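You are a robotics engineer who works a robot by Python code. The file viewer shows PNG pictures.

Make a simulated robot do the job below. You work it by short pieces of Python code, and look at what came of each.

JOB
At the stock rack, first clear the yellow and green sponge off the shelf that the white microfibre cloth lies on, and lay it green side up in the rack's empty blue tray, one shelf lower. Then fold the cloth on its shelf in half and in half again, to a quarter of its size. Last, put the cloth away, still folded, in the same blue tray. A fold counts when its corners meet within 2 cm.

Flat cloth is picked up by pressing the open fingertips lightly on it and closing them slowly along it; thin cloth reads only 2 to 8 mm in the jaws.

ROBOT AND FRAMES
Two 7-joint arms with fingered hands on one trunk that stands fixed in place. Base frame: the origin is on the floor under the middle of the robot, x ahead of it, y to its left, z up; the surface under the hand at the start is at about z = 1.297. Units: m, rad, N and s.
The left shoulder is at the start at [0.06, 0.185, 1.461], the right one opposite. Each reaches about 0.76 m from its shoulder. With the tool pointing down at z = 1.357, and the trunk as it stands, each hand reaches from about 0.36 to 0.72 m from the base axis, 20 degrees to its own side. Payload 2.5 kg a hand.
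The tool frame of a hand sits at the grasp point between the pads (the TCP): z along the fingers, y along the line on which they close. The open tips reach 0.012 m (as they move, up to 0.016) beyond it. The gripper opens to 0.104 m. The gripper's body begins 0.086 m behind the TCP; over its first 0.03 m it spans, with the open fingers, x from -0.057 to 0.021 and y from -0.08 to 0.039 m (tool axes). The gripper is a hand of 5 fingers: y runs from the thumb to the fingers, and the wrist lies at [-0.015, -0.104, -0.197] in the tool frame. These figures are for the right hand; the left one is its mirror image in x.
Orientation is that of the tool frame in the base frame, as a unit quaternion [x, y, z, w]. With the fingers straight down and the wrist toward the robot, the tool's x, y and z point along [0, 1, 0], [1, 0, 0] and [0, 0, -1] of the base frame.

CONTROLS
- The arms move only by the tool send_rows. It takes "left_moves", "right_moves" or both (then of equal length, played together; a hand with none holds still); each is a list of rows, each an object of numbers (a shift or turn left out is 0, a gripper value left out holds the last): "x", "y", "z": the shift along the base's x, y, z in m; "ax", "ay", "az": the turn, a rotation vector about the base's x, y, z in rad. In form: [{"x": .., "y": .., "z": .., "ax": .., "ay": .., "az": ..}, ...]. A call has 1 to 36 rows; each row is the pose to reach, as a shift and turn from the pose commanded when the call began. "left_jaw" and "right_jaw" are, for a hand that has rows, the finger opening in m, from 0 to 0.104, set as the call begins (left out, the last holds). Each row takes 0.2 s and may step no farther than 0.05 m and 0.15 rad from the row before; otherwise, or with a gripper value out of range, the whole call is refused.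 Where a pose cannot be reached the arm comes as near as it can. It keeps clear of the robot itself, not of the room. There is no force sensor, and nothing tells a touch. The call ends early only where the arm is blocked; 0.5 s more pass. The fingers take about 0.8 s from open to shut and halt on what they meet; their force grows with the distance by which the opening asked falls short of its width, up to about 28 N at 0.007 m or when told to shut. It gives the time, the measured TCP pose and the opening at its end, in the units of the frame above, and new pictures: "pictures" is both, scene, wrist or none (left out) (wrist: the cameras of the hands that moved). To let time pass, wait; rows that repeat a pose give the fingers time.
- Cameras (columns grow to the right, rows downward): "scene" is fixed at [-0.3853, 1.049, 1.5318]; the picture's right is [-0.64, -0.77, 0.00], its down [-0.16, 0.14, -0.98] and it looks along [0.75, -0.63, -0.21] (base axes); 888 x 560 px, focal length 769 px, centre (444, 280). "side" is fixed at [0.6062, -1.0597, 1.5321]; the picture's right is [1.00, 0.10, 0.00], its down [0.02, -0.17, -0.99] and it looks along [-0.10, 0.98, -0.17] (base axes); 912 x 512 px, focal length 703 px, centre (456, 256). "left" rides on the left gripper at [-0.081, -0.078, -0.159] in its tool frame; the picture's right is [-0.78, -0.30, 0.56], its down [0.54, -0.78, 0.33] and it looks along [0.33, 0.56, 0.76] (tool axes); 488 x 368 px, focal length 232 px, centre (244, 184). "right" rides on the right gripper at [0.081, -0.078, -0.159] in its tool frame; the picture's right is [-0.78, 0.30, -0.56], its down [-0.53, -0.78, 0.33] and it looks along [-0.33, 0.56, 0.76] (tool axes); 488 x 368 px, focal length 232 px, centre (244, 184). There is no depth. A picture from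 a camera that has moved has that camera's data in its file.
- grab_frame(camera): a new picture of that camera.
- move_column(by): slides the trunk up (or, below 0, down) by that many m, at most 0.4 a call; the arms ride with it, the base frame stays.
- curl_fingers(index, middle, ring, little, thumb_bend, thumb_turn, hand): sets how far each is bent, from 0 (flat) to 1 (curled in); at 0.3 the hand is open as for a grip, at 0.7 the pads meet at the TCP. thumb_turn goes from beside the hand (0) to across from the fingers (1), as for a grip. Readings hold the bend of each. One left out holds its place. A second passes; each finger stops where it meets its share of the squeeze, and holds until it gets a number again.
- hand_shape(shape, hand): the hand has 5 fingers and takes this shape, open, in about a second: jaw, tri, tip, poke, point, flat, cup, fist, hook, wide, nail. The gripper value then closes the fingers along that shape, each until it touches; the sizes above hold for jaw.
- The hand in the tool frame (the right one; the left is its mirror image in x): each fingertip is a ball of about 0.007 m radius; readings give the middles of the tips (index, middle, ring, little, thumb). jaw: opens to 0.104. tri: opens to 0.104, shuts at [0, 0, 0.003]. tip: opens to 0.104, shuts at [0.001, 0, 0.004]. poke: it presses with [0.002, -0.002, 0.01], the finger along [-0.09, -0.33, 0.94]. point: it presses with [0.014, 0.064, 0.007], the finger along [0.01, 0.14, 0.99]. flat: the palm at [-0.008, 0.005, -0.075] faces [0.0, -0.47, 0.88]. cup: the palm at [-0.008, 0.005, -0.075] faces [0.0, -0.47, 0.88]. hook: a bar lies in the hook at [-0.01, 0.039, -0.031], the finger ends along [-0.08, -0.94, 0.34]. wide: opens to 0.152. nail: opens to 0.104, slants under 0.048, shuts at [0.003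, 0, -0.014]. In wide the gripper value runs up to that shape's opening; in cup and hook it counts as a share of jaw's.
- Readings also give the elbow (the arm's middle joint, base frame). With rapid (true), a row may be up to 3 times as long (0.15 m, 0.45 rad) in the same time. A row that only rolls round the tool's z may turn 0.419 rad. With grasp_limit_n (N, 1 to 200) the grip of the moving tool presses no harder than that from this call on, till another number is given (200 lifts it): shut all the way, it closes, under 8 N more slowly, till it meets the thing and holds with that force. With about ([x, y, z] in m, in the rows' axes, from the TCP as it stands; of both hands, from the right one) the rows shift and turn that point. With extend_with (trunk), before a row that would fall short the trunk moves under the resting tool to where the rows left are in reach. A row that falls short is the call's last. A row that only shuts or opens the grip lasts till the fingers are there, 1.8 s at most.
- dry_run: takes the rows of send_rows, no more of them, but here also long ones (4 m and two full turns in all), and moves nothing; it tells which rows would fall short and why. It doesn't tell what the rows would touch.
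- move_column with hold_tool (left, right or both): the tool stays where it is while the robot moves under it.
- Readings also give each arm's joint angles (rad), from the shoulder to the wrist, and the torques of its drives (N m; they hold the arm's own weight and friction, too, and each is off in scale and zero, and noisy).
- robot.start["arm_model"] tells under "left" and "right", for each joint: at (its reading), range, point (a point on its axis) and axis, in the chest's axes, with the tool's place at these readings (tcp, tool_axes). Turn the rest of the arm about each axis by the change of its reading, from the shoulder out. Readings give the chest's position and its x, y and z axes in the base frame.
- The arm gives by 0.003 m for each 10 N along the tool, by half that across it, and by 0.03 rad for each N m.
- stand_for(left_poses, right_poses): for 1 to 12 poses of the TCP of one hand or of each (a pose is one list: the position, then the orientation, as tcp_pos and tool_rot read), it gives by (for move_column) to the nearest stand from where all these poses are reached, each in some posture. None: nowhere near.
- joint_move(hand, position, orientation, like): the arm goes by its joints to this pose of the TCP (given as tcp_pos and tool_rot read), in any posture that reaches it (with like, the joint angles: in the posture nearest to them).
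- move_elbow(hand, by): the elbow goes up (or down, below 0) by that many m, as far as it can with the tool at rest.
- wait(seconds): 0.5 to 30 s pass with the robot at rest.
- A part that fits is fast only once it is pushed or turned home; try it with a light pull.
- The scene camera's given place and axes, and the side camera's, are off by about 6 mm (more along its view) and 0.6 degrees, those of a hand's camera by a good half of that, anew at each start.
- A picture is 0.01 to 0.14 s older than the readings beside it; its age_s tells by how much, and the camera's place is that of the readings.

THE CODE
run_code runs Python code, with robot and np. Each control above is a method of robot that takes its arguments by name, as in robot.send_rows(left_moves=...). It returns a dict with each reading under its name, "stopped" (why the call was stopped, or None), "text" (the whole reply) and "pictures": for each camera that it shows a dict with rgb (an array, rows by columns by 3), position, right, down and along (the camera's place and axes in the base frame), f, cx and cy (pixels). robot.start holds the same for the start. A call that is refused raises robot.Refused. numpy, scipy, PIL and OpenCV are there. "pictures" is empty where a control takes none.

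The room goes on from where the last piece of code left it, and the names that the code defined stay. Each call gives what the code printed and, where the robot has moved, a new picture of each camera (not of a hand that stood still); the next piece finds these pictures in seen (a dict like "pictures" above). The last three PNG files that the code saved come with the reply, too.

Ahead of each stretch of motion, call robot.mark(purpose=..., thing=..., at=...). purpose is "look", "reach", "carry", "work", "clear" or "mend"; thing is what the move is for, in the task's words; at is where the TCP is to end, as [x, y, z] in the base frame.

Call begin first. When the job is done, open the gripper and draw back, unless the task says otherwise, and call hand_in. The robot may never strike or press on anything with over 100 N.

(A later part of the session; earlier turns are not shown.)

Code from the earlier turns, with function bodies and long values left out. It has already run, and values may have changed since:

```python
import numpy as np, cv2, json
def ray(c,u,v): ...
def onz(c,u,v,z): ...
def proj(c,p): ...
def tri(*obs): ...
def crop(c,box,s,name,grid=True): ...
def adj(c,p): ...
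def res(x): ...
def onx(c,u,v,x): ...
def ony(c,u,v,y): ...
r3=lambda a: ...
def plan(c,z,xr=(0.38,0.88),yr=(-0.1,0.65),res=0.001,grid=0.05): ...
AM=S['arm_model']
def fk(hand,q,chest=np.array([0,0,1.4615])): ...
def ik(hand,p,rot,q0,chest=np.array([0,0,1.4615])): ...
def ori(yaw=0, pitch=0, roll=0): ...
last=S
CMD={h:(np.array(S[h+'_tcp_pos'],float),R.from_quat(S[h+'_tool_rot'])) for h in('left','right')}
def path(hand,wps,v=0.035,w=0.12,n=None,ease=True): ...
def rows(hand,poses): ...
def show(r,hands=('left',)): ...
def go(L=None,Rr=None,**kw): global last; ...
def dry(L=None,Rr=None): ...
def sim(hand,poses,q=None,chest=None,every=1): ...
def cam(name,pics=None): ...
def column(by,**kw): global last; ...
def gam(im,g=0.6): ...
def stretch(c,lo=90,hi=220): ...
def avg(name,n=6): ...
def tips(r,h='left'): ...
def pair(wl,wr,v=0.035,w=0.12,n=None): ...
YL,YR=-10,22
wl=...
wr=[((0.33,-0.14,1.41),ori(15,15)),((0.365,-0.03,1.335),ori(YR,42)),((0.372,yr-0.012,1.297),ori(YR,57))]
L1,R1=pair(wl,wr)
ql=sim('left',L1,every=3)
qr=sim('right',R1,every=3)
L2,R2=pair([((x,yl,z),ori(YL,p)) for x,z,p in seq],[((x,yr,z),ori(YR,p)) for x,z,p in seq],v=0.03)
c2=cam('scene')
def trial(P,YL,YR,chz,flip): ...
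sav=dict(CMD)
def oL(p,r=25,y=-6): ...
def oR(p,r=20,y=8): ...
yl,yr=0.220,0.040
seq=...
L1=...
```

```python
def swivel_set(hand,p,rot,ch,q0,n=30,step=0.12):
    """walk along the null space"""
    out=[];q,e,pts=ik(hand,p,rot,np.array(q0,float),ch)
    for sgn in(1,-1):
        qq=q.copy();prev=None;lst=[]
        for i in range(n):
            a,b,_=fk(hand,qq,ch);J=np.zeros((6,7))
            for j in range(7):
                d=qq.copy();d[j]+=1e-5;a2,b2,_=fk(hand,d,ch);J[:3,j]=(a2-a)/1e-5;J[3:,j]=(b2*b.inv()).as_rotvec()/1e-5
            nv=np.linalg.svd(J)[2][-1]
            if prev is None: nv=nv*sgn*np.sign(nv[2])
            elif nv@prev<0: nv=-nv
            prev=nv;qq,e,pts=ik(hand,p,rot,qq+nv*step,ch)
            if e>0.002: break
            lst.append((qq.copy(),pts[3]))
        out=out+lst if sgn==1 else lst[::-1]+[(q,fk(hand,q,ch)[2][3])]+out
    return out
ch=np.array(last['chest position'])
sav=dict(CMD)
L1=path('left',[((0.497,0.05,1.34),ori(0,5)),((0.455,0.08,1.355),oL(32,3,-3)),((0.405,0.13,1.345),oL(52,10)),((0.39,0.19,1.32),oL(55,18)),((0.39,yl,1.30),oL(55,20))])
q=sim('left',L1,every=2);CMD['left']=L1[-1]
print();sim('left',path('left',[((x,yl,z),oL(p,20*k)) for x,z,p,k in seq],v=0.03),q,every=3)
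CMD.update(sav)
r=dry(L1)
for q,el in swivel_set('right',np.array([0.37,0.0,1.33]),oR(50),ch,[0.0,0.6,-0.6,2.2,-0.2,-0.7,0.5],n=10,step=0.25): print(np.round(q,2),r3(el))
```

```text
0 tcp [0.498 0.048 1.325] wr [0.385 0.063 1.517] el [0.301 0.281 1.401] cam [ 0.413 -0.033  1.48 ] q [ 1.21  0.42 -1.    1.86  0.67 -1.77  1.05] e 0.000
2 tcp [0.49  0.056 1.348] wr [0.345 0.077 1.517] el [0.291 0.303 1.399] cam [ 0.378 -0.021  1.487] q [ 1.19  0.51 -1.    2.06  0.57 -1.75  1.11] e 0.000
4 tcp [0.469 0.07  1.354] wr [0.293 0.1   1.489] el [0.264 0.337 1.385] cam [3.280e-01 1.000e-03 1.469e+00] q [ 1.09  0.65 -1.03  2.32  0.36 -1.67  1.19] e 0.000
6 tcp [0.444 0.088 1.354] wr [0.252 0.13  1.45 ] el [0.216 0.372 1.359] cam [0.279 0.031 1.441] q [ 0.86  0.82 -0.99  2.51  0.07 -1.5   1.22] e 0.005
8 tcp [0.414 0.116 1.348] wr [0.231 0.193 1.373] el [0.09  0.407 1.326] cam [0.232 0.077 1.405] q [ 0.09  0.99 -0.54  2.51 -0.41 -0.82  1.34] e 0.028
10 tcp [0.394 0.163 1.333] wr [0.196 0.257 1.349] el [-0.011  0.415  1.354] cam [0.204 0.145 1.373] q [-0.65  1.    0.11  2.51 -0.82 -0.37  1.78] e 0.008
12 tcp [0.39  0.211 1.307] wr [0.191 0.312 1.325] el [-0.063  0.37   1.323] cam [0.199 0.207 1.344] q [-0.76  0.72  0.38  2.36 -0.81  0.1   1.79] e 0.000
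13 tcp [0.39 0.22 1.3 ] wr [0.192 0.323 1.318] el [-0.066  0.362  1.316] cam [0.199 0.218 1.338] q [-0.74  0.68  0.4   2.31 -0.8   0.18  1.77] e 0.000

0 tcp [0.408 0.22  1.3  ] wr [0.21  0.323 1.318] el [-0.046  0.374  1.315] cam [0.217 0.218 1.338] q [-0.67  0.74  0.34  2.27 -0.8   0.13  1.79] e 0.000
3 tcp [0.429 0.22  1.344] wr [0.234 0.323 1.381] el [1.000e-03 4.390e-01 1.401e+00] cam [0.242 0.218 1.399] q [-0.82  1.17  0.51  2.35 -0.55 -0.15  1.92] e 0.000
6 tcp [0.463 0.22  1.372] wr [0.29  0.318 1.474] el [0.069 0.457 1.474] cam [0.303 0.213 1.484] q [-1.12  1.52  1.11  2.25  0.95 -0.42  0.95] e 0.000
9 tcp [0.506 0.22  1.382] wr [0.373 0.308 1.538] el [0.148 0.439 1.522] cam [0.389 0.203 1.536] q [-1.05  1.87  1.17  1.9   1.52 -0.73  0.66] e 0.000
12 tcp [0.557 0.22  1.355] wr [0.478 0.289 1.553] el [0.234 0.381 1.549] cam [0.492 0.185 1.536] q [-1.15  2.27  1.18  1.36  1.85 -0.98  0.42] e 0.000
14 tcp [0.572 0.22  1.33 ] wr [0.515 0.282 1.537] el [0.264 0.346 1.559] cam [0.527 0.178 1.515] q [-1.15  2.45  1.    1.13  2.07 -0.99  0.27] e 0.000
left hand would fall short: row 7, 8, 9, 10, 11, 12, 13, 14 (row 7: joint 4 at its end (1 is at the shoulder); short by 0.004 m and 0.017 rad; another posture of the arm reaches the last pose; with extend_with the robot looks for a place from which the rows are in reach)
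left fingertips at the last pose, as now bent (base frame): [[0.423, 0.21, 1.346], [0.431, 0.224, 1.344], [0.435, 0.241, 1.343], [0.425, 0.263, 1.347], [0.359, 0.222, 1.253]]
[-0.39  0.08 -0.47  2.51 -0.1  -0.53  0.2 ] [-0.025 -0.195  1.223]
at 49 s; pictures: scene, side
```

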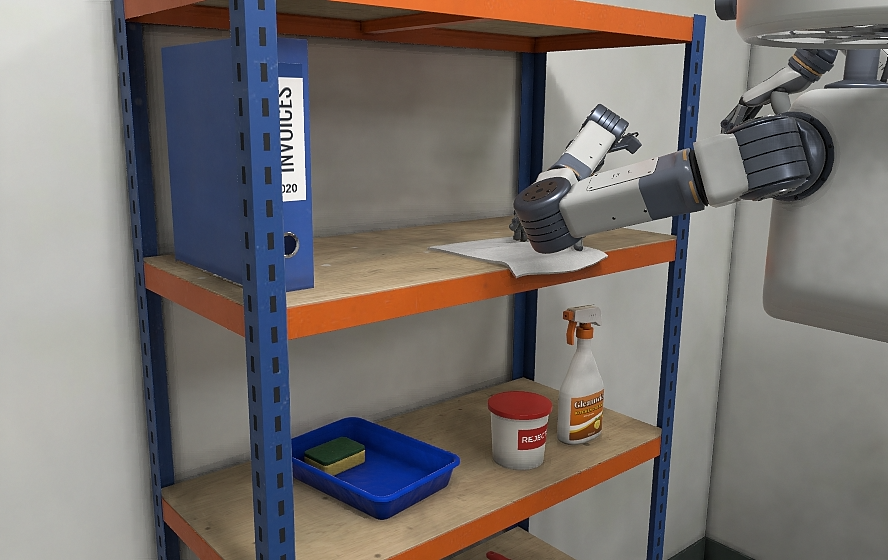

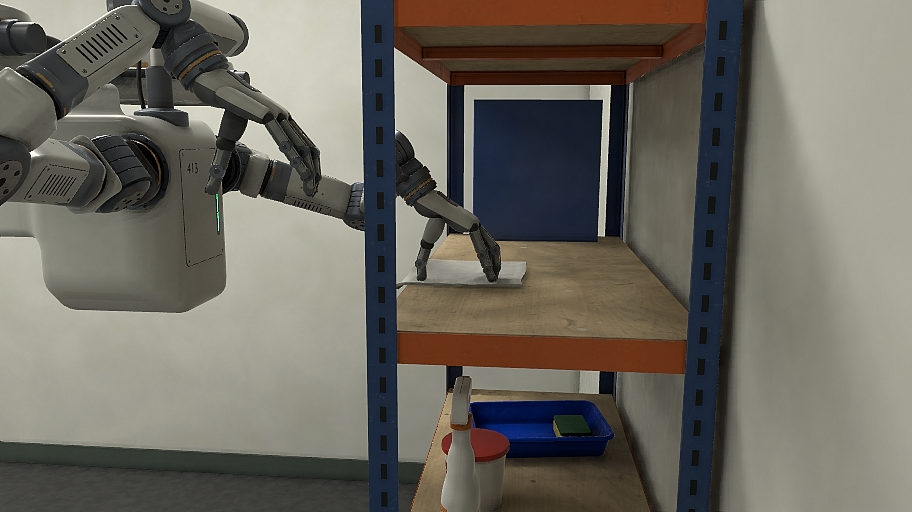

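```python
ch=np.array([0,0,1.538])
PL=(np.array([0.385,0.22,1.305]),oL(55,18));PR=(np.array([0.385,0.035,1.305]),oR(55))
def runq(hand,start,poses,q,ch):
    Q=[];E=[];e_=0
    for p,r in poses:
        q,e,pts=ik(hand,p,r,q,ch);Q.append(q);E.append(pts[3]);e_=max(e_,e)
    return np.array(Q),np.array(E),e_
sav=dict(CMD);cands={}
for h,Pp,y,of,rr,q0 in(('left',PL,yl,oL,18,[-0.5,0.3,0.3,2.2,0.3,-0.3,0.5]),('right',PR,yr,oR,20,[-0.3,0.3,-0.6,2.2,-0.4,-0.3,0.5])):
    CMD[h]=Pp;poses=path(h,[((x,y,z),of(p,rr*k)) for x,z,p,k in seq],v=0.03)
    cands[h]=swivel_set(h,*Pp,ch,q0,n=9,step=0.3)
    for i,(q,el) in enumerate(cands[h]):
        Q,E,e=runq(h,Pp,poses,q,ch)
        print(h,i,np.round(q,2),r3(el),'-> end',np.round(Q[-1],2),r3(E[-1]),'e %.3f'%e,'maxdq %.2f'%np.abs(np.diff(Q,axis=0)).max())
CMD.update(sav)
```

```text
left 0 [-0.45  1.53 -0.58  2.18  1.52  0.96 -0.34] [0.066 0.454 1.511] -> end [-1.1   2.57  0.61  1.17  2.39 -0.71  0.14] [0.275 0.323 1.629] e 0.000 maxdq 0.23
left 1 [-0.65  1.51 -0.37  2.18  1.51  0.94 -0.34] [0.061 0.454 1.509] -> end [-1.1   2.57  0.61  1.17  2.39 -0.71  0.14] [0.275 0.323 1.629] e 0.000 maxdq 0.23
left 2 [-0.82  1.46 -0.16  2.18  1.48  0.88 -0.33] [0.049 0.453 1.501] -> end [-1.1   2.57  0.61  1.17  2.39 -0.71  0.14] [0.275 0.323 1.629] e 0.000 maxdq 0.31
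left 3 [-0.89  1.33 -0.03  2.18  1.4   0.75 -0.31] [0.023 0.447 1.482] -> end [-1.1   2.57  0.61  1.17  2.39 -0.71  0.14] [0.275 0.323 1.629] e 0.008 maxdq 0.78
left 4 [-0.88  1.17  0.06  2.18  1.26  0.59 -0.24] [-0.008  0.434  1.456] -> end [-1.1   2.57  0.61  1.17  2.39 -0.71  0.14] [0.275 0.323 1.629] e 0.008 maxdq 0.78
left 5 [-0.85  1.03  0.12  2.18  1.09  0.45 -0.13] [-0.031  0.417  1.432] -> end [ 1.09  0.55 -0.56  1.16  0.93 -1.54  0.22] [0.276 0.318 1.443] e 0.000 maxdq 0.34
left 6 [-0.83  0.92  0.15  2.18  0.89  0.36  0.03] [-0.046  0.401  1.414] -> end [ 1.1   0.57 -0.59  1.16  0.96 -1.52  0.23] [0.275 0.321 1.446] e 0.000 maxdq 0.28
left 7 [-0.81  0.84  0.18  2.18  0.68  0.3   0.21] [-0.055  0.388  1.401] -> end [ 1.11  0.59 -0.63  1.16  0.99 -1.5   0.25] [0.275 0.325 1.45 ] e 0.000 maxdq 0.28
left 8 [-0.79  0.78  0.21  2.18  0.47  0.26  0.41] [-0.06   0.378  1.391] -> end [ 1.13  0.6  -0.68  1.16  1.03 -1.49  0.26] [0.274 0.328 1.454] e 0.000 maxdq 0.33
left 9 [-0.77  0.73  0.22  2.18  0.25  0.24  0.6 ] [-0.065  0.368  1.382] -> end [ 1.14  0.62 -0.71  1.16  1.05 -1.47  0.27] [0.273 0.33  1.456] e 0.000 maxdq 0.42
left 10 [-0.76  0.68  0.24  2.18  0.03  0.24  0.8 ] [-0.068  0.359  1.375] -> end [-1.07  2.57  0.48  1.16 -0.44  0.66  3.  ] [0.272 0.324 1.633] e 0.008 maxdq 0.88
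left 11 [-0.74  0.64  0.26  2.18 -0.19  0.24  1.  ] [-0.071  0.35   1.368] -> end [-1.07  2.57  0.48  1.16 -0.44  0.66  3.  ] [0.272 0.324 1.633] e 0.008 maxdq 0.88
left 12 [-0.73  0.59  0.28  2.18 -0.4   0.26  1.2 ] [-0.073  0.34   1.36 ] -> end [-1.07  2.57  0.48  1.16 -0.44  0.66  3.  ] [0.272 0.324 1.633] e 0.008 maxdq 0.88
left 13 [-0.71  0.54  0.3   2.18 -0.62  0.29  1.4 ] [-0.075  0.328  1.352] -> end [-1.15  2.51  0.74  1.17  2.23 -0.76  0.21] [0.273 0.333 1.617] e 0.000 maxdq 0.74
left 14 [-0.68  0.47  0.33  2.18 -0.83  0.34  1.58] [-0.076  0.312  1.341] -> end [-1.15  2.51  0.74  1.17  2.23 -0.76  0.21] [0.273 0.333 1.617] e 0.000 maxdq 0.51
left 15 [-0.65  0.37  0.37  2.18 -1.04  0.42  1.75] [-0.075  0.29   1.328] -> end [-1.15  2.51  0.74  1.17  2.23 -0.76  0.21] [0.273 0.333 1.617] e 0.000 maxdq 0.57
left 16 [-0.59  0.25  0.43  2.18 -1.22  0.54  1.88] [-0.07   0.26   1.312] -> end [ 1.    0.17  0.13  1.15 -2.86  1.77  3.  ] [0.294 0.232 1.41 ] e 0.001 maxdq 0.46
left 17 [-0.52  0.1   0.5   2.18 -1.36  0.7   1.96] [-0.057  0.223  1.297] -> end [ 1.    0.17  0.13  1.15 -2.86  1.77  3.  ] [0.294 0.232 1.41 ] e 0.001 maxdq 0.34
left 18 [-0.43 -0.05  0.6   2.18 -1.48  0.89  1.99] [-0.037  0.184  1.285] -> end [ 1.    0.17  0.13  1.15 -2.86  1.77  3.  ] [0.294 0.232 1.41 ] e 0.001 maxdq 0.28
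right 0 [ 0.53  0.66 -1.55  2.21 -1.11 -1.13  1.81] [ 0.174 -0.334  1.343] -> end [ 1.37  0.1  -1.15  0.99  1.04 -1.32  0.75] [ 0.327 -0.195  1.491] e 0.000 maxdq 0.28
right 1 [ 0.35  0.64 -1.37  2.21 -1.14 -1.    1.74] [ 0.143 -0.331  1.325] -> end [ 1.31  0.07 -1.02  0.99  0.92 -1.38  0.71] [ 0.324 -0.188  1.478] e 0.000 maxdq 0.29
right 2 [ 0.18  0.6  -1.19  2.21 -1.16 -0.86  1.66] [ 0.109 -0.322  1.31 ] -> end [ 1.26  0.04 -0.9   0.99  0.82 -1.43  0.67] [ 0.321 -0.18   1.466] e 0.000 maxdq 0.29
right 3 [ 0.02  0.53 -1.02  2.21 -1.18 -0.72  1.58] [ 0.075 -0.307  1.297] -> end [ 1.22  0.   -0.8   0.99  0.72 -1.47  0.63] [ 0.318 -0.171  1.457] e 0.000 maxdq 0.28
right 4 [-0.13  0.44 -0.86  2.21 -1.17 -0.57  1.47] [ 0.041 -0.285  1.287] -> end [ 1.18 -0.03 -0.7   0.99  0.63 -1.5   0.59] [ 0.315 -0.163  1.45 ] e 0.000 maxdq 0.27
right 5 [-0.24  0.33 -0.73  2.21 -1.12 -0.42  1.33] [ 0.012 -0.26   1.282] -> end [ 1.16 -0.07 -0.62  0.99  0.55 -1.53  0.55] [ 0.312 -0.155  1.444] e 0.000 maxdq 0.26
right 6 [-0.33  0.23 -0.64  2.21 -1.01 -0.31  1.15] [-0.01  -0.235  1.281] -> end [ 1.13 -0.1  -0.55  0.99  0.47 -1.55  0.52] [ 0.31  -0.147  1.44 ] e 0.000 maxdq 0.23
right 7 [-0.38  0.16 -0.58  2.21 -0.85 -0.23  0.94] [-0.024 -0.217  1.283] -> end [ 1.11 -0.14 -0.46  0.99  0.39 -1.57  0.47] [ 0.306 -0.138  1.436] e 0.000 maxdq 0.24
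right 8 [-0.41  0.11 -0.55  2.21 -0.67 -0.19  0.72] [-0.033 -0.203  1.284] -> end [ 1.09 -0.19 -0.37  0.99  0.29 -1.58  0.42] [ 0.302 -0.127  1.432] e 0.000 maxdq 0.26
right 9 [-0.44  0.07 -0.52  2.21 -0.47 -0.16  0.5 ] [-0.038 -0.194  1.286] -> end [ 1.07 -0.25 -0.26  0.99  0.18 -1.6   0.36] [ 0.298 -0.114  1.43 ] e 0.000 maxdq 0.27
right 10 [-0.45  0.04 -0.5   2.21 -0.27 -0.15  0.28] [-0.042 -0.186  1.287] -> end [ 1.06 -0.31 -0.15  0.99  0.06 -1.61  0.3 ] [ 0.293 -0.101  1.429] e 0.000 maxdq 0.27
right 11 [-0.47  0.01 -0.48  2.21 -0.07 -0.14  0.06] [-0.046 -0.179  1.289] -> end [ 1.05 -0.37 -0.04  0.99 -0.05 -1.61  0.24] [ 0.289 -0.088  1.43 ] e 0.000 maxdq 0.27
right 12 [-0.48 -0.02 -0.46  2.21  0.13 -0.14 -0.16] [-0.049 -0.172  1.291] -> end [ 1.05 -0.37 -0.04  0.99 -0.05 -1.61  0.24] [ 0.289 -0.088  1.43 ] e 0.000 maxdq 0.27
right 13 [-0.5  -0.05 -0.45  2.21  0.33 -0.15 -0.37] [-0.052 -0.164  1.293] -> end [ 1.05 -0.37 -0.04  0.99 -0.05 -1.61  0.24] [ 0.289 -0.088  1.43 ] e 0.000 maxdq 0.26
right 14 [-0.51 -0.08 -0.43  2.2   0.53 -0.17 -0.59] [-0.056 -0.155  1.295] -> end [ 1.05 -0.37 -0.04  0.99 -0.05 -1.61  0.24] [ 0.289 -0.088  1.43 ] e 0.000 maxdq 0.23
right 15 [-0.53 -0.12 -0.4   2.2   0.73 -0.2  -0.81] [-0.059 -0.144  1.298] -> end [ 1.05 -0.37 -0.04  0.99 -0.05 -1.61  0.24] [ 0.289 -0.088  1.43 ] e 0.000 maxdq 0.32
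right 16 [-0.56 -0.19 -0.37  2.2   0.91 -0.25 -1.03] [-0.064 -0.128  1.304] -> end [ 1.05 -0.37 -0.04  0.99 -0.05 -1.61  0.24] [ 0.289 -0.088  1.43 ] e 0.000 maxdq 0.37
right 17 [-0.59 -0.28 -0.32  2.2   1.05 -0.34 -1.24] [-0.068 -0.103  1.314] -> end [ 1.05 -0.37 -0.04  0.99 -0.05 -1.61  0.24] [ 0.289 -0.088  1.43 ] e 0.000 maxdq 0.43
right 18 [-0.63 -0.4  -0.27  2.2   1.13 -0.45 -1.39] [-0.07  -0.075  1.328] -> end [ 1.05 -0.37 -0.04  0.99 -0.05 -1.61  0.24] [ 0.289 -0.088  1.43 ] e 0.000 maxdq 0.43
at 49 s; pictures: none, as the robot has not moved
```

```python
PT=49
seq=[(0.4265,1.300,PT,1),(0.4255,1.330,PT,1),(0.45,1.365,34,1),(0.50,1.382,13,.9),(0.55,1.362,-3,.7),(0.572,1.33,-12,.6)]
PL=(np.array([0.385,0.22,1.31]),oL(PT,15));PR=(np.array([0.385,0.035,1.31]),oR(PT))
sav=dict(CMD);cands={}
for h,Pp,y,of,rr,q0 in(('left',PL,yl,oL,15,[-0.6,0.4,0.3,2.25,1.5,-0.4,-0.7]),('right',PR,yr,oR,20,[0.1,0.55,-1.1,2.25,-1.0,-0.8,1.5])):
    CMD[h]=Pp;poses=path(h,[((x,y,z),of(p,rr*k)) for x,z,p,k in seq],v=0.03)
    cands[h]=swivel_set(h,*Pp,ch,q0,n=5,step=0.3)
    for i,(q,el) in enumerate(cands[h]):
        Q,E,e=runq(h,Pp,poses,q,ch)
        print(h,i,np.round(q,2),r3(el),'-> end',np.round(Q[-1],2),r3(E[-1]),'e %.3f'%e,'maxdq %.2f'%np.abs(np.diff(Q,axis=0)).max())
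CMD.update(sav)
def jpath(h,qa,qb,ch,n=11):
    T=np.array(last[h+'_fingertips'])
    for t in np.linspace(0,1,n):
        p,r,pts=fk(h,qa+(qb-qa)*t,ch);tp=p+r.apply(T)
        print('%.1f'%t,'tcp',r3(p),'idx',r3(tp[0]),'lit',r3(tp[3]),'th',r3(tp[4]),'wr',r3(pts[5]),'el',r3(pts[3]))
jpath('left',np.array(last['left_joint angles']),cands['left'][5][0],ch)
jpath('right',np.array(last['right_joint angles']),cands['right'][5][0],ch)
```

```text
left 0 [-0.79  0.72  0.29  2.3   2.45 -0.03 -1.58] [-0.068  0.367  1.384] -> end [-1.1   2.57  0.63  1.18  2.32 -0.72  0.18] [0.275 0.322 1.629] e 0.008 maxdq 0.80
left 1 [-0.79  0.71  0.29  2.3   2.23 -0.04 -1.37] [-0.069  0.365  1.382] -> end [-1.1   2.57  0.63  1.18  2.32 -0.72  0.18] [0.275 0.322 1.629] e 0.008 maxdq 0.80
left 2 [-0.78  0.69  0.29  2.3   2.02 -0.05 -1.16] [-0.07   0.361  1.379] -> end [-1.1   2.57  0.63  1.18  2.32 -0.72  0.18] [0.275 0.322 1.629] e 0.008 maxdq 0.80
left 3 [-0.76  0.65  0.3   2.3   1.81 -0.1  -0.96] [-0.072  0.353  1.372] -> end [-1.1   2.57  0.63  1.18  2.32 -0.72  0.18] [0.275 0.322 1.629] e 0.008 maxdq 0.80
left 4 [-0.72  0.55  0.33  2.3   1.65 -0.2  -0.85] [-0.076  0.332  1.356] -> end [ 1.04  0.47 -0.4   1.18  0.77 -1.62  0.16] [0.28  0.299 1.43 ] e 0.000 maxdq 0.27
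left 5 [-0.65  0.38  0.39  2.3   1.55 -0.39 -0.83] [-0.076  0.293  1.33 ] -> end [ 1.03  0.44 -0.35  1.18  0.72 -1.64  0.14] [0.281 0.294 1.426] e 0.000 maxdq 0.28
left 6 [-0.57  0.2   0.46  2.3   1.49 -0.59 -0.85] [-0.066  0.248  1.307] -> end [ 1.01  0.4  -0.27  1.18  0.65 -1.67  0.1 ] [0.283 0.284 1.421] e 0.000 maxdq 0.27
left 7 [-0.47  0.03  0.55  2.3   1.44 -0.79 -0.88] [-0.048  0.204  1.29 ] -> end [ 1.    0.34 -0.17  1.18  0.55 -1.7   0.05] [0.286 0.271 1.416] e 0.000 maxdq 0.25
left 8 [-0.36 -0.13  0.65  2.3   1.38 -0.99 -0.93] [-0.021  0.163  1.281] -> end [ 0.99  0.26 -0.06  1.18  0.43 -1.74 -0.02] [0.289 0.254 1.411] e 0.000 maxdq 0.23
left 9 [-0.24 -0.27  0.76  2.3   1.32 -1.17 -0.97] [0.011 0.127 1.278] -> end [ 0.99  0.19  0.06  1.18  0.3  -1.77 -0.1 ] [0.292 0.236 1.409] e 0.000 maxdq 0.21
left 10 [-0.1  -0.39  0.9   2.3   1.27 -1.35 -1.02] [0.046 0.097 1.282] -> end [ 1.    0.1   0.19  1.18  0.15 -1.79 -0.18] [0.296 0.216 1.409] e 0.000 maxdq 0.21
right 0 [ 1.01  0.6  -1.97  2.29 -0.81 -1.44  1.96] [ 0.254 -0.321  1.407] -> end [ 1.54  0.15 -1.51  0.99  1.35 -1.15  0.83] [ 0.33  -0.205  1.531] e 0.000 maxdq 0.27
right 1 [ 0.84  0.64 -1.79  2.29 -0.86 -1.33  1.86] [ 0.226 -0.331  1.382] -> end [ 1.47  0.14 -1.36  0.99  1.22 -1.23  0.8 ] [ 0.329 -0.202  1.514] e 0.000 maxdq 0.29
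right 2 [ 0.66  0.66 -1.61  2.29 -0.89 -1.21  1.76] [ 0.197 -0.335  1.359] -> end [ 1.39  0.12 -1.21  0.99  1.09 -1.3   0.77] [ 0.327 -0.198  1.497] e 0.000 maxdq 0.29
right 3 [ 0.48  0.65 -1.43  2.29 -0.91 -1.1   1.66] [ 0.167 -0.333  1.338] -> end [ 1.33  0.09 -1.07  0.99  0.97 -1.36  0.73] [ 0.325 -0.191  1.482] e 0.000 maxdq 0.29
right 4 [ 0.3   0.62 -1.25  2.29 -0.92 -0.98  1.55] [ 0.134 -0.326  1.319] -> end [ 1.27  0.05 -0.94  0.99  0.85 -1.42  0.69] [ 0.322 -0.182  1.47 ] e 0.000 maxdq 0.29
right 5 [ 0.13  0.56 -1.08  2.29 -0.91 -0.86  1.43] [ 0.101 -0.314  1.303] -> end [ 1.22  0.01 -0.81  0.99  0.73 -1.46  0.64] [ 0.319 -0.173  1.459] e 0.000 maxdq 0.27
right 6 [-0.02  0.48 -0.93  2.29 -0.88 -0.73  1.29] [ 0.068 -0.295  1.291] -> end [ 1.18 -0.04 -0.7   0.99  0.62 -1.5   0.59] [ 0.315 -0.163  1.45 ] e 0.000 maxdq 0.26
right 7 [-0.14  0.38 -0.8   2.29 -0.81 -0.62  1.12] [ 0.038 -0.272  1.283] -> end [ 1.15 -0.08 -0.59  0.99  0.52 -1.53  0.54] [ 0.311 -0.152  1.443] e 0.000 maxdq 0.24
right 8 [-0.24  0.28 -0.7   2.29 -0.71 -0.52  0.93] [ 0.012 -0.248  1.279] -> end [ 1.12 -0.13 -0.48  0.99  0.41 -1.56  0.49] [ 0.307 -0.14   1.437] e 0.000 maxdq 0.24
right 9 [-0.32  0.19 -0.63  2.29 -0.57 -0.45  0.72] [-0.008 -0.224  1.279] -> end [ 1.09 -0.19 -0.37  0.99  0.3  -1.58  0.43] [ 0.303 -0.128  1.432] e 0.000 maxdq 0.25
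right 10 [-0.37  0.11 -0.57  2.29 -0.41 -0.4   0.5 ] [-0.022 -0.203  1.281] -> end [ 1.07 -0.25 -0.26  0.99  0.18 -1.6   0.36] [ 0.298 -0.114  1.43 ] e 0.000 maxdq 0.27
0.0 tcp [0.499 0.047 1.367] idx [0.556 0.04  1.365] lit [0.555 0.09  1.388] th [0.443 0.047 1.364] wr [0.391 0.062 1.562] el [0.299 0.28  1.453]
0.1 tcp [0.471 0.013 1.341] idx [ 0.524 -0.007  1.336] lit [0.537 0.044 1.351] th [0.417 0.026 1.341] wr [0.388 0.079 1.538] el [0.28  0.281 1.413]
0.2 tcp [ 0.446 -0.012  1.328] idx [ 0.495 -0.042  1.327] lit [0.517 0.008 1.333] th [0.395 0.012 1.326] wr [0.383 0.099 1.512] el [0.255 0.281 1.376]
0.3 tcp [ 0.427 -0.025  1.325] idx [ 0.472 -0.06   1.33 ] lit [ 0.5   -0.013  1.329] th [0.38  0.004 1.317] wr [0.375 0.123 1.484] el [0.223 0.282 1.345]
0.4 tcp [ 0.417 -0.026  1.327] idx [ 0.459 -0.062  1.341] lit [ 0.489 -0.017  1.335] th [0.371 0.004 1.311] wr [0.363 0.149 1.456] el [0.186 0.284 1.319]
0.5 tcp [ 0.413 -0.013  1.33 ] idx [ 0.453 -0.046  1.353] lit [ 0.484 -0.002  1.343] th [0.369 0.013 1.306] wr [0.345 0.176 1.428] el [0.145 0.285 1.301]
0.6 tcp [0.413 0.014 1.33 ] idx [ 0.453 -0.014  1.361] lit [0.482 0.032 1.35 ] th [0.371 0.034 1.299] wr [0.321 0.205 1.402] el [0.101 0.286 1.29 ]
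0.7 tcp [0.414 0.052 1.327] idx [0.453 0.031 1.363] lit [0.477 0.079 1.353] th [0.373 0.066 1.291] wr [0.292 0.233 1.38 ] el [0.055 0.288 1.288]
0.8 tcp [0.411 0.102 1.321] idx [0.45  0.086 1.361] lit [0.467 0.137 1.354] th [0.372 0.109 1.282] wr [0.259 0.26  1.364] el [0.009 0.29  1.293]
0.9 tcp [0.402 0.159 1.315] idx [0.44  0.146 1.356] lit [0.448 0.2   1.354] th [0.365 0.163 1.272] wr [0.222 0.285 1.354] el [-0.035  0.291  1.308]
1.0 tcp [0.385 0.22  1.31 ] idx [0.422 0.209 1.352] lit [0.421 0.263 1.357] th [0.35  0.224 1.266] wr [0.184 0.307 1.354] el [-0.076  0.293  1.33 ]
0.0 tcp [ 0.29  -0.24   1.527] idx [ 0.346 -0.223  1.524] lit [ 0.354 -0.271  1.546] th [ 0.233 -0.25   1.525] wr [ 0.19  -0.273  1.724] el [ 0.088 -0.453  1.566]
0.1 tcp [ 0.31  -0.159  1.513] idx [ 0.367 -0.148  1.506] lit [ 0.37  -0.201  1.508] th [ 0.252 -0.163  1.517] wr [ 0.231 -0.253  1.7  ] el [ 0.115 -0.448  1.57 ]
0.2 tcp [ 0.317 -0.084  1.508] idx [ 0.372 -0.077  1.489] lit [ 0.365 -0.127  1.472] th [ 0.262 -0.083  1.527] wr [ 0.265 -0.234  1.666] el [ 0.144 -0.441  1.563]
0.3 tcp [ 0.321 -0.022  1.513] idx [ 0.367 -0.014  1.478] lit [ 0.344 -0.053  1.45 ] th [ 0.277 -0.022  1.551] wr [ 0.29  -0.213  1.624] el [ 0.171 -0.432  1.546]
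0.4 tcp [0.331 0.022 1.522] idx [0.359 0.037 1.473] lit [0.319 0.012 1.45 ] th [0.307 0.012 1.574] wr [ 0.305 -0.193  1.578] el [ 0.193 -0.42   1.519]
0.5 tcp [0.35  0.048 1.524] idx [0.354 0.076 1.473] lit [0.303 0.062 1.469] th [0.353 0.023 1.577] wr [ 0.31  -0.172  1.53 ] el [ 0.205 -0.407  1.484]
0.6 tcp [0.375 0.058 1.511] idx [0.357 0.101 1.476] lit [0.31  0.09  1.497] th [0.399 0.018 1.545] wr [ 0.303 -0.152  1.483] el [ 0.208 -0.391  1.444]
0.7 tcp [0.397 0.059 1.479] idx [0.371 0.111 1.473] lit [0.341 0.093 1.513] th [0.429 0.01  1.481] wr [ 0.286 -0.132  1.439] el [ 0.198 -0.374  1.403]
0.8 tcp [0.408 0.054 1.431] idx [0.393 0.104 1.456] lit [0.385 0.073 1.498] th [0.427 0.008 1.4  ] wr [ 0.261 -0.112  1.401] el [ 0.177 -0.356  1.363]
0.9 tcp [0.405 0.046 1.372] idx [0.415 0.082 1.417] lit [0.421 0.037 1.443] th [0.396 0.016 1.323] wr [ 0.23  -0.093  1.371] el [ 0.144 -0.335  1.329]
1.0 tcp [0.385 0.035 1.31 ] idx [0.422 0.047 1.353] lit [ 0.426 -0.006  1.355] th [0.348 0.03  1.265] wr [ 0.194 -0.074  1.349] el [ 0.101 -0.314  1.303]
at 49 s; pictures: none, as the robot has not moved
```

```python
import time
def fkf(hand,q,ch):
    m=AM[hand];Rm=np.eye(3);t=np.zeros(3);pts=[];ax=[]
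    for i in range(7):
        p=MP[hand][i];a=MA[hand][i]
        pts.append(Rm@p+t+ch);ax.append(Rm@a)
        Ri=cv2.Rodrigues(a*(q[i]-m['at'][i]))[0]
        t=Rm@(p-Ri@p)+t;Rm=Rm@Ri
    return Rm@np.array(m['tcp'])+t+ch,Rm@np.array(m['tool_axes']).T,np.array(pts),np.array(ax)
MP={h:np.array(AM[h]['point']) for h in AM};MA={h:np.array(AM[h]['axis'])/np.linalg.norm(AM[h]['axis'],axis=1)[:,None] for h in AM}
def track(hand,poses,q,ch):
    rg=np.array(AM[hand]['range']);Q=[];E=[];err=[];q=np.array(q,float)
    for p,r in poses:
        Rt=r.as_matrix()
        for it in range(25):
            a,Rm,pts,ax=fkf(hand,q,ch)
            e=np.r_[p-a,0.2*cv2.Rodrigues(Rt@Rm.T)[0].ravel()]
            if np.linalg.norm(e)<2e-4: break
            J=np.vstack([np.cross(ax,a-pts).T,0.2*ax.T])
            dq=J.T@np.linalg.solve(J@J.T+1e-5*np.eye(6),e)
            m=np.abs(dq).max()
            if m>0.08: dq*=0.08/m
            q=np.clip(q+dq,rg[:,0],rg[:,1])
        Q.append(q.copy());E.append(pts[3]);err.append(np.linalg.norm(e))
    return np.array(Q),np.array(E),np.array(err)
sav=dict(CMD);res_=[]
t0=time.time()
qL=np.array(last['left_joint angles'])
for rr in(0,8,15):
  for ym in(0.06,0.11,0.16):
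    for pm,xm in((30,0.45),(42,0.44),(50,0.43),(25,0.41)):
        CMD['left']=(sav['left'][0]+[0,0,0.058],sav['left'][1])
        L1=path('left',[((xm,ym,1.355),oL(pm,0,0)),((0.392,0.18,1.335),oL(PT,rr*.6,-3)),((0.388,yl,1.305),oL(PT,rr,-4))])
        CMD['left']=L1[-1]
        L2=path('left',[((x,yl,z),oL(p,rr*k,-4)) for x,z,p,k in seq],v=0.03)
        Q,E,err=track('left',L1+L2,qL,ch)
        n=len(L1)
        print(rr,ym,pm,xm,'pre',np.round(Q[n-1],2),r3(E[n-1]),'end',np.round(Q[-1],2),'err %.3f q4max %.2f q6max %.2f dq %.2f'%(err.max(),Q[:,3].max(),Q[:,5].max(),np.abs(np.diff(Q,axis=0)).max()))
CMD.update(sav);print(time.time()-t0)
```

```text
0 0.06 30 0.45 pre [ 0.58  1.47 -1.6   2.42 -1.08 -1.17  2.1 ] [0.086 0.451 1.497] end [ 1.42  0.71 -1.27  1.24  1.21 -1.32  0.44] err 0.033 q4max 2.51 q6max -0.91 dq 0.39
0 0.06 42 0.44 pre [ 0.67  1.46 -1.69  2.42 -1.08 -1.18  2.11] [0.088 0.451 1.498] end [ 1.46  0.71 -1.35  1.24  1.25 -1.29  0.45] err 0.025 q4max 2.51 q6max -0.91 dq 0.39
0 0.06 50 0.43 pre [ 0.73  1.46 -1.76  2.42 -1.08 -1.19  2.11] [0.09  0.451 1.499] end [ 1.49  0.72 -1.4   1.24  1.29 -1.26  0.46] err 0.021 q4max 2.51 q6max -0.91 dq 0.39
0 0.06 25 0.41 pre [ 0.65  1.46 -1.67  2.42 -1.08 -1.18  2.1 ] [0.088 0.451 1.498] end [ 1.45  0.71 -1.33  1.24  1.24 -1.3   0.45] err 0.052 q4max 2.51 q6max -0.91 dq 0.39
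0 0.11 30 0.45 pre [ 0.41  1.46 -1.43  2.42 -1.08 -1.16  2.09] [0.082 0.451 1.495] end [ 1.34  0.68 -1.14  1.24  1.13 -1.38  0.41] err 0.033 q4max 2.51 q6max -0.91 dq 0.39
0 0.11 42 0.44 pre [ 0.51  1.46 -1.53  2.42 -1.08 -1.17  2.1 ] [0.084 0.451 1.496] end [ 1.38  0.7  -1.22  1.24  1.18 -1.34  0.43] err 0.028 q4max 2.51 q6max -0.91 dq 0.39
0 0.11 50 0.43 pre [ 0.58  1.47 -1.6   2.42 -1.08 -1.17  2.1 ] [0.086 0.451 1.497] end [ 1.42  0.71 -1.27  1.24  1.21 -1.32  0.44] err 0.021 q4max 2.51 q6max -0.91 dq 0.39
0 0.11 25 0.41 pre [ 0.44  1.46 -1.46  2.42 -1.08 -1.16  2.09] [0.083 0.451 1.495] end [ 1.36  0.69 -1.16  1.24  1.14 -1.37  0.42] err 0.060 q4max 2.51 q6max -0.91 dq 0.39
0 0.16 30 0.45 pre [ 0.24  1.46 -1.25  2.42 -1.08 -1.14  2.08] [0.078 0.451 1.492] end [ 1.28  0.66 -1.02  1.24  1.06 -1.43  0.39] err 0.036 q4max 2.51 q6max -0.91 dq 0.39
0 0.16 42 0.44 pre [ 0.31  1.46 -1.32  2.42 -1.08 -1.15  2.08] [0.079 0.451 1.493] end [ 1.31  0.67 -1.07  1.24  1.09 -1.41  0.4 ] err 0.027 q4max 2.51 q6max -0.91 dq 0.39
0 0.16 50 0.43 pre [ 0.37  1.46 -1.38  2.42 -1.08 -1.15  2.09] [0.081 0.451 1.494] end [ 1.33  0.68 -1.11  1.24  1.11 -1.39  0.41] err 0.018 q4max 2.51 q6max -0.91 dq 0.39
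0 0.16 25 0.41 pre [ 0.26  1.46 -1.26  2.42 -1.08 -1.14  2.08] [0.078 0.451 1.492] end [ 1.29  0.66 -1.04  1.24  1.07 -1.42  0.39] err 0.070 q4max 2.51 q6max -0.91 dq 0.39
8 0.06 30 0.45 pre [ 0.56  1.54 -1.56  2.37 -1.21 -1.02  2.35] [0.075 0.454 1.514] end [ 1.38  0.72 -1.21  1.21  1.25 -1.31  0.42] err 0.034 q4max 2.51 q6max -0.66 dq 0.47
8 0.06 42 0.44 pre [ 0.66  1.54 -1.67  2.37 -1.21 -1.02  2.35] [0.075 0.454 1.515] end [ 1.43  0.73 -1.29  1.21  1.3  -1.27  0.43] err 0.024 q4max 2.51 q6max -0.66 dq 0.46
8 0.06 50 0.43 pre [ 0.74  1.54 -1.75  2.37 -1.21 -1.02  2.35] [0.076 0.454 1.515] end [ 1.46  0.74 -1.36  1.21  1.34 -1.24  0.44] err 0.016 q4max 2.51 q6max -0.66 dq 0.46
8 0.06 25 0.41 pre [ 0.62  1.54 -1.62  2.37 -1.21 -1.02  2.35] [0.075 0.454 1.515] end [ 1.4   0.73 -1.25  1.21  1.28 -1.29  0.42] err 0.054 q4max 2.51 q6max -0.66 dq 0.46
8 0.11 30 0.45 pre [ 0.39  1.54 -1.39  2.37 -1.21 -1.01  2.35] [0.074 0.454 1.514] end [ 1.31  0.7  -1.08  1.21  1.18 -1.36  0.4 ] err 0.033 q4max 2.51 q6max -0.66 dq 0.47
8 0.11 42 0.44 pre [ 0.51  1.54 -1.51  2.37 -1.21 -1.01  2.35] [0.074 0.454 1.514] end [ 1.36  0.72 -1.17  1.21  1.23 -1.32  0.41] err 0.024 q4max 2.51 q6max -0.66 dq 0.47
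8 0.11 50 0.43 pre [ 0.59  1.54 -1.59  2.37 -1.21 -1.02  2.35] [0.075 0.454 1.515] end [ 1.39  0.73 -1.23  1.21  1.27 -1.3   0.42] err 0.018 q4max 2.51 q6max -0.66 dq 0.47
8 0.11 25 0.41 pre [ 0.42  1.54 -1.42  2.37 -1.21 -1.01  2.35] [0.074 0.454 1.514] end [ 1.32  0.7  -1.1   1.21  1.19 -1.35  0.4 ] err 0.063 q4max 2.51 q6max -0.66 dq 0.47
8 0.16 30 0.45 pre [ 0.22  1.54 -1.22  2.37 -1.21 -1.01  2.35] [0.072 0.454 1.513] end [ 1.26  0.67 -0.97  1.21  1.11 -1.41  0.38] err 0.034 q4max 2.51 q6max -0.67 dq 0.48
8 0.16 42 0.44 pre [ 0.3   1.54 -1.31  2.37 -1.21 -1.01  2.35] [0.073 0.454 1.513] end [ 1.28  0.69 -1.02  1.21  1.14 -1.38  0.39] err 0.024 q4max 2.51 q6max -0.67 dq 0.48
8 0.16 50 0.43 pre [ 0.37  1.54 -1.37  2.37 -1.21 -1.01  2.35] [0.073 0.454 1.514] end [ 1.3   0.7  -1.07  1.21  1.17 -1.37  0.39] err 0.015 q4max 2.51 q6max -0.66 dq 0.48
8 0.16 25 0.41 pre [ 0.24  1.54 -1.24  2.37 -1.21 -1.01  2.35] [0.073 0.454 1.513] end [ 1.26  0.68 -0.99  1.21  1.12 -1.4   0.38] err 0.070 q4max 2.51 q6max -0.67 dq 0.48
15 0.06 30 0.45 pre [ 0.54  1.58 -1.53  2.3  -1.36 -0.92  2.6 ] [0.069 0.455 1.524] end [ 1.32  0.73 -1.11  1.19  1.27 -1.31  0.39] err 0.033 q4max 2.51 q6max -0.45 dq 0.61
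15 0.06 42 0.44 pre [ 0.66  1.58 -1.65  2.3  -1.36 -0.91  2.6 ] [0.069 0.455 1.524] end [ 1.37  0.74 -1.21  1.19  1.32 -1.27  0.4 ] err 0.023 q4max 2.51 q6max -0.46 dq 0.60
15 0.06 50 0.43 pre [ 0.75  1.58 -1.74  2.3  -1.36 -0.91  2.6 ] [0.069 0.455 1.524] end [ 1.41  0.75 -1.28  1.19  1.37 -1.24  0.41] err 0.014 q4max 2.51 q6max -0.46 dq 0.60
15 0.06 25 0.41 pre [ 0.59  1.58 -1.58  2.3  -1.36 -0.91  2.6 ] [0.069 0.455 1.524] end [ 1.34  0.73 -1.15  1.19  1.29 -1.29  0.4 ] err 0.055 q4max 2.51 q6max -0.45 dq 0.61
15 0.11 30 0.45 pre [ 0.37  1.58 -1.37  2.3  -1.36 -0.92  2.6 ] [0.07  0.455 1.524] end [ 1.26  0.7  -0.99  1.19  1.19 -1.36  0.37] err 0.033 q4max 2.51 q6max -0.45 dq 0.62
15 0.11 42 0.44 pre [ 0.51  1.58 -1.5   2.3  -1.36 -0.92  2.6 ] [0.069 0.455 1.524] end [ 1.31  0.72 -1.08  1.19  1.25 -1.32  0.39] err 0.017 q4max 2.51 q6max -0.45 dq 0.61
15 0.11 50 0.43 pre [ 0.59  1.58 -1.59  2.3  -1.36 -0.91  2.6 ] [0.069 0.455 1.524] end [ 1.35  0.73 -1.15  1.19  1.29 -1.29  0.4 ] err 0.012 q4max 2.51 q6max -0.45 dq 0.61
15 0.11 25 0.41 pre [ 0.4   1.58 -1.39  2.3  -1.36 -0.92  2.6 ] [0.069 0.455 1.524] end [ 1.27  0.7  -1.01  1.19  1.2  -1.36  0.38] err 0.064 q4max 2.51 q6max -0.45 dq 0.62
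15 0.16 30 0.45 pre [ 0.21  1.58 -1.21  2.3  -1.36 -0.92  2.6 ] [0.07  0.455 1.525] end [ 1.21  0.67 -0.89  1.19  1.13 -1.41  0.35] err 0.031 q4max 2.51 q6max -0.45 dq 0.62
15 0.16 42 0.44 pre [ 0.3   1.58 -1.29  2.3  -1.36 -0.92  2.6 ] [0.07  0.455 1.525] end [ 1.24  0.69 -0.94  1.19  1.16 -1.39  0.36] err 0.014 q4max 2.51 q6max -0.45 dq 0.62
15 0.16 50 0.43 pre [ 0.36  1.58 -1.35  2.3  -1.36 -0.92  2.6 ] [0.07  0.455 1.524] end [ 1.26  0.7  -0.98  1.19  1.19 -1.37  0.37] err 0.009 q4max 2.51 q6max -0.45 dq 0.62
15 0.16 25 0.41 pre [ 0.23  1.58 -1.23  2.3  -1.36 -0.92  2.6 ] [0.07  0.455 1.525] end [ 1.22  0.68 -0.9   1.19  1.14 -1.4   0.36] err 0.068 q4max 2.51 q6max -0.45 dq 0.62
4.548607349395752
at 49 s; pictures: none, as the robot has not moved
```

```python
robot.mark(purpose='reach',thing='near corners of the white microfibre cloth',at=[0.425,0.22,1.30])
r=column(0.057)
ch=np.array(last['chest position'])
L1=path('left',[((0.475,0.16,1.362),oL(28,6,-3)),((0.425,0.215,1.348),oL(45,10,-4)),((0.395,yl,1.33),oL(PT,10,-4)),((0.39,yl,1.305),oL(PT,10,-4))],v=0.03,w=0.1)
Q,E,err=track('left',L1,last['left_joint angles'],ch);print(np.round(Q,2),err.max())
r=dry(L1)
if 'would fall short' not in r['text']:
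    r=go(L1,left_jaw=0.06)
```

```text
t 51.3 stopped None chest [0.0008, -0.0, 1.5381]
left tcp [0.4987, 0.0464, 1.3628] cmd [0.499  0.047  1.3645] roterr [ 0.003 -0.001 -0.001] w 0.0983 elbow [0.2958, 0.2791, 1.4554]
  q [1.18, 0.422, -1.019, 1.838, 0.66, -1.737, 1.051] tau [10.53, 0.05, 4.55, 1.35, -0.65, 0.21, 0.0]
right tcp [0.2898, -0.2401, 1.5255] cmd [ 0.29  -0.24   1.527] roterr [ 0.006  0.    -0.003] w 0.1035 elbow [0.0871, -0.4535, 1.5634]
  q [2.199, 1.503, -1.23, 2.346, -1.267, 1.724, -2.395] tau [3.96, -4.68, 2.3, -2.16, -0.48, -0.56, 0.02]
[[ 1.15  0.48 -1.01  1.9   0.64 -1.71  1.05]
 [ 1.1   0.6  -0.99  2.02  0.6  -1.63  1.06]
 [ 1.02  0.73 -0.96  2.13  0.55 -1.52  1.07]
 [ 0.93  0.87 -0.93  2.23  0.48 -1.38  1.09]
 [ 0.81  1.02 -0.9   2.31  0.39 -1.22  1.15]
 [ 0.68  1.17 -0.86  2.37  0.26 -1.03  1.25]
 [ 0.51  1.34 -0.83  2.41  0.02 -0.84  1.46]
 [ 0.32  1.51 -0.82  2.43 -0.4  -0.73  1.86]
 [ 0.21  1.61 -0.91  2.42 -0.85 -0.79  2.23]
 [ 0.12  1.63 -1.02  2.42 -1.13 -0.93  2.39]
 [ 0.09  1.59 -1.06  2.38 -1.21 -0.97  2.41]
 [ 0.08  1.55 -1.07  2.34 -1.24 -0.97  2.42]] 3.955649740720681e-05
every row is in reach
left fingertips at the last pose, as now bent (base frame): [[0.428, 0.211, 1.347], [0.434, 0.227, 1.346], [0.435, 0.244, 1.347], [0.421, 0.263, 1.355], [0.353, 0.222, 1.259]]
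t 54.0 stopped None chest [0.0008, 0.0001, 1.5381]
left tcp [0.3898, 0.2206, 1.3053] cmd [0.39  0.22  1.305] roterr [ 0.001 -0.    -0.001] w 0.059 elbow [0.0728, 0.4513, 1.5139]
  q [-0.016, 1.545, -0.972, 2.346, -1.241, -0.967, 2.407] tau [3.25, 6.0, 3.06, 2.16, -0.74, -0.79, 0.0]
at 54 s; pictures: scene, right, left, side
```

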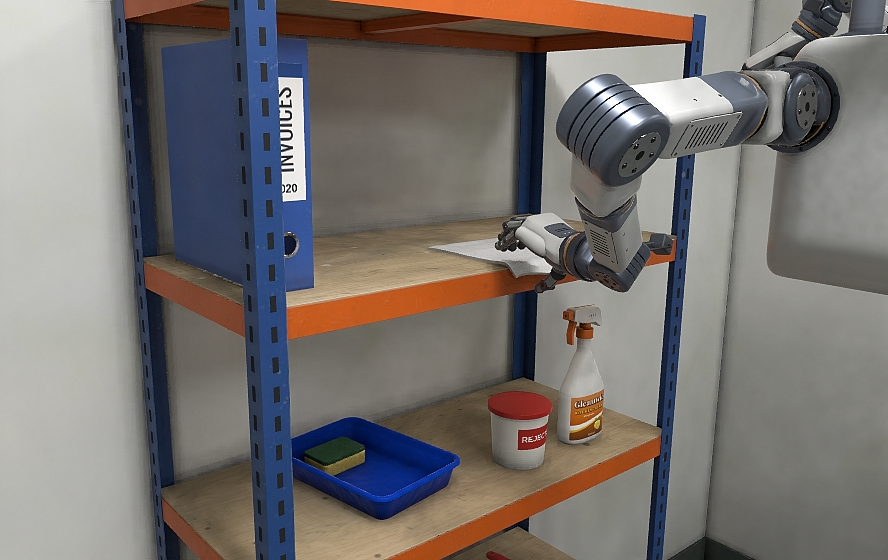

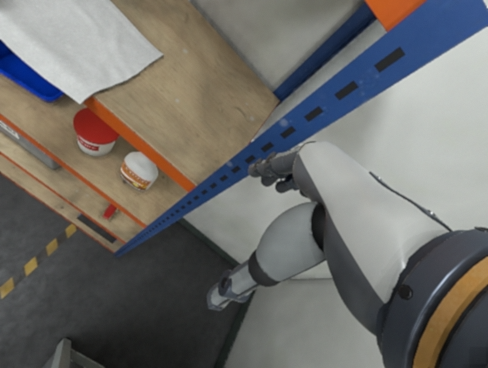

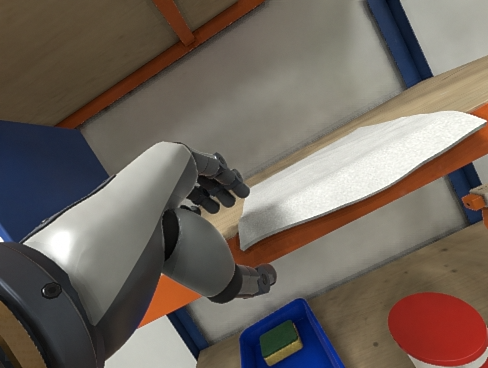

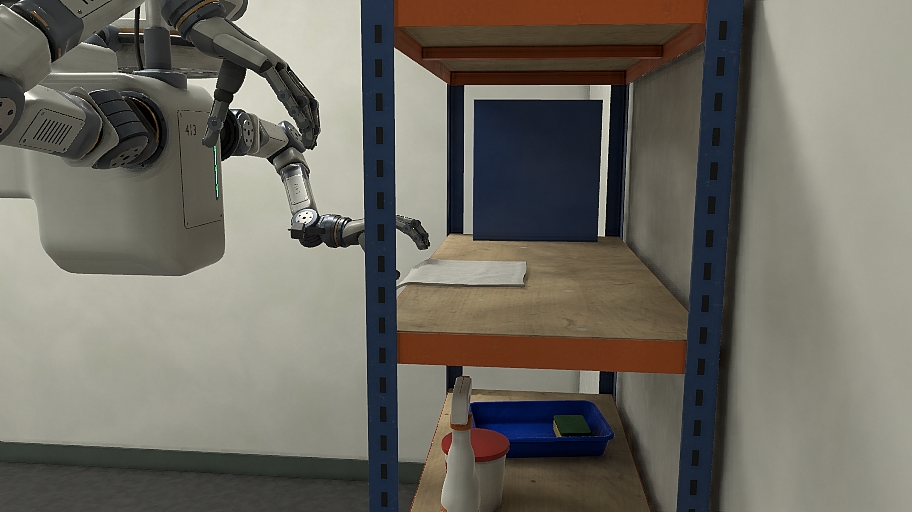

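```python
P8=dict(seen)
crop(seen['left'],(200,90,488,300),4,'a.png')
crop(seen['right'],(0,0,200,130),5,'b.png')
crop(stretch(seen['side'],20,190),(390,245,540,305),8,'c.png')
print(np.round(tips(last),4))
```

```text
[[0.4163 0.2114 1.3309]
 [0.4194 0.2285 1.3297]
 [0.4202 0.2461 1.3306]
 [0.4134 0.2626 1.3351]
 [0.3664 0.2218 1.2738]]
at 54 s; pictures: a.png, b.png, c.png
```

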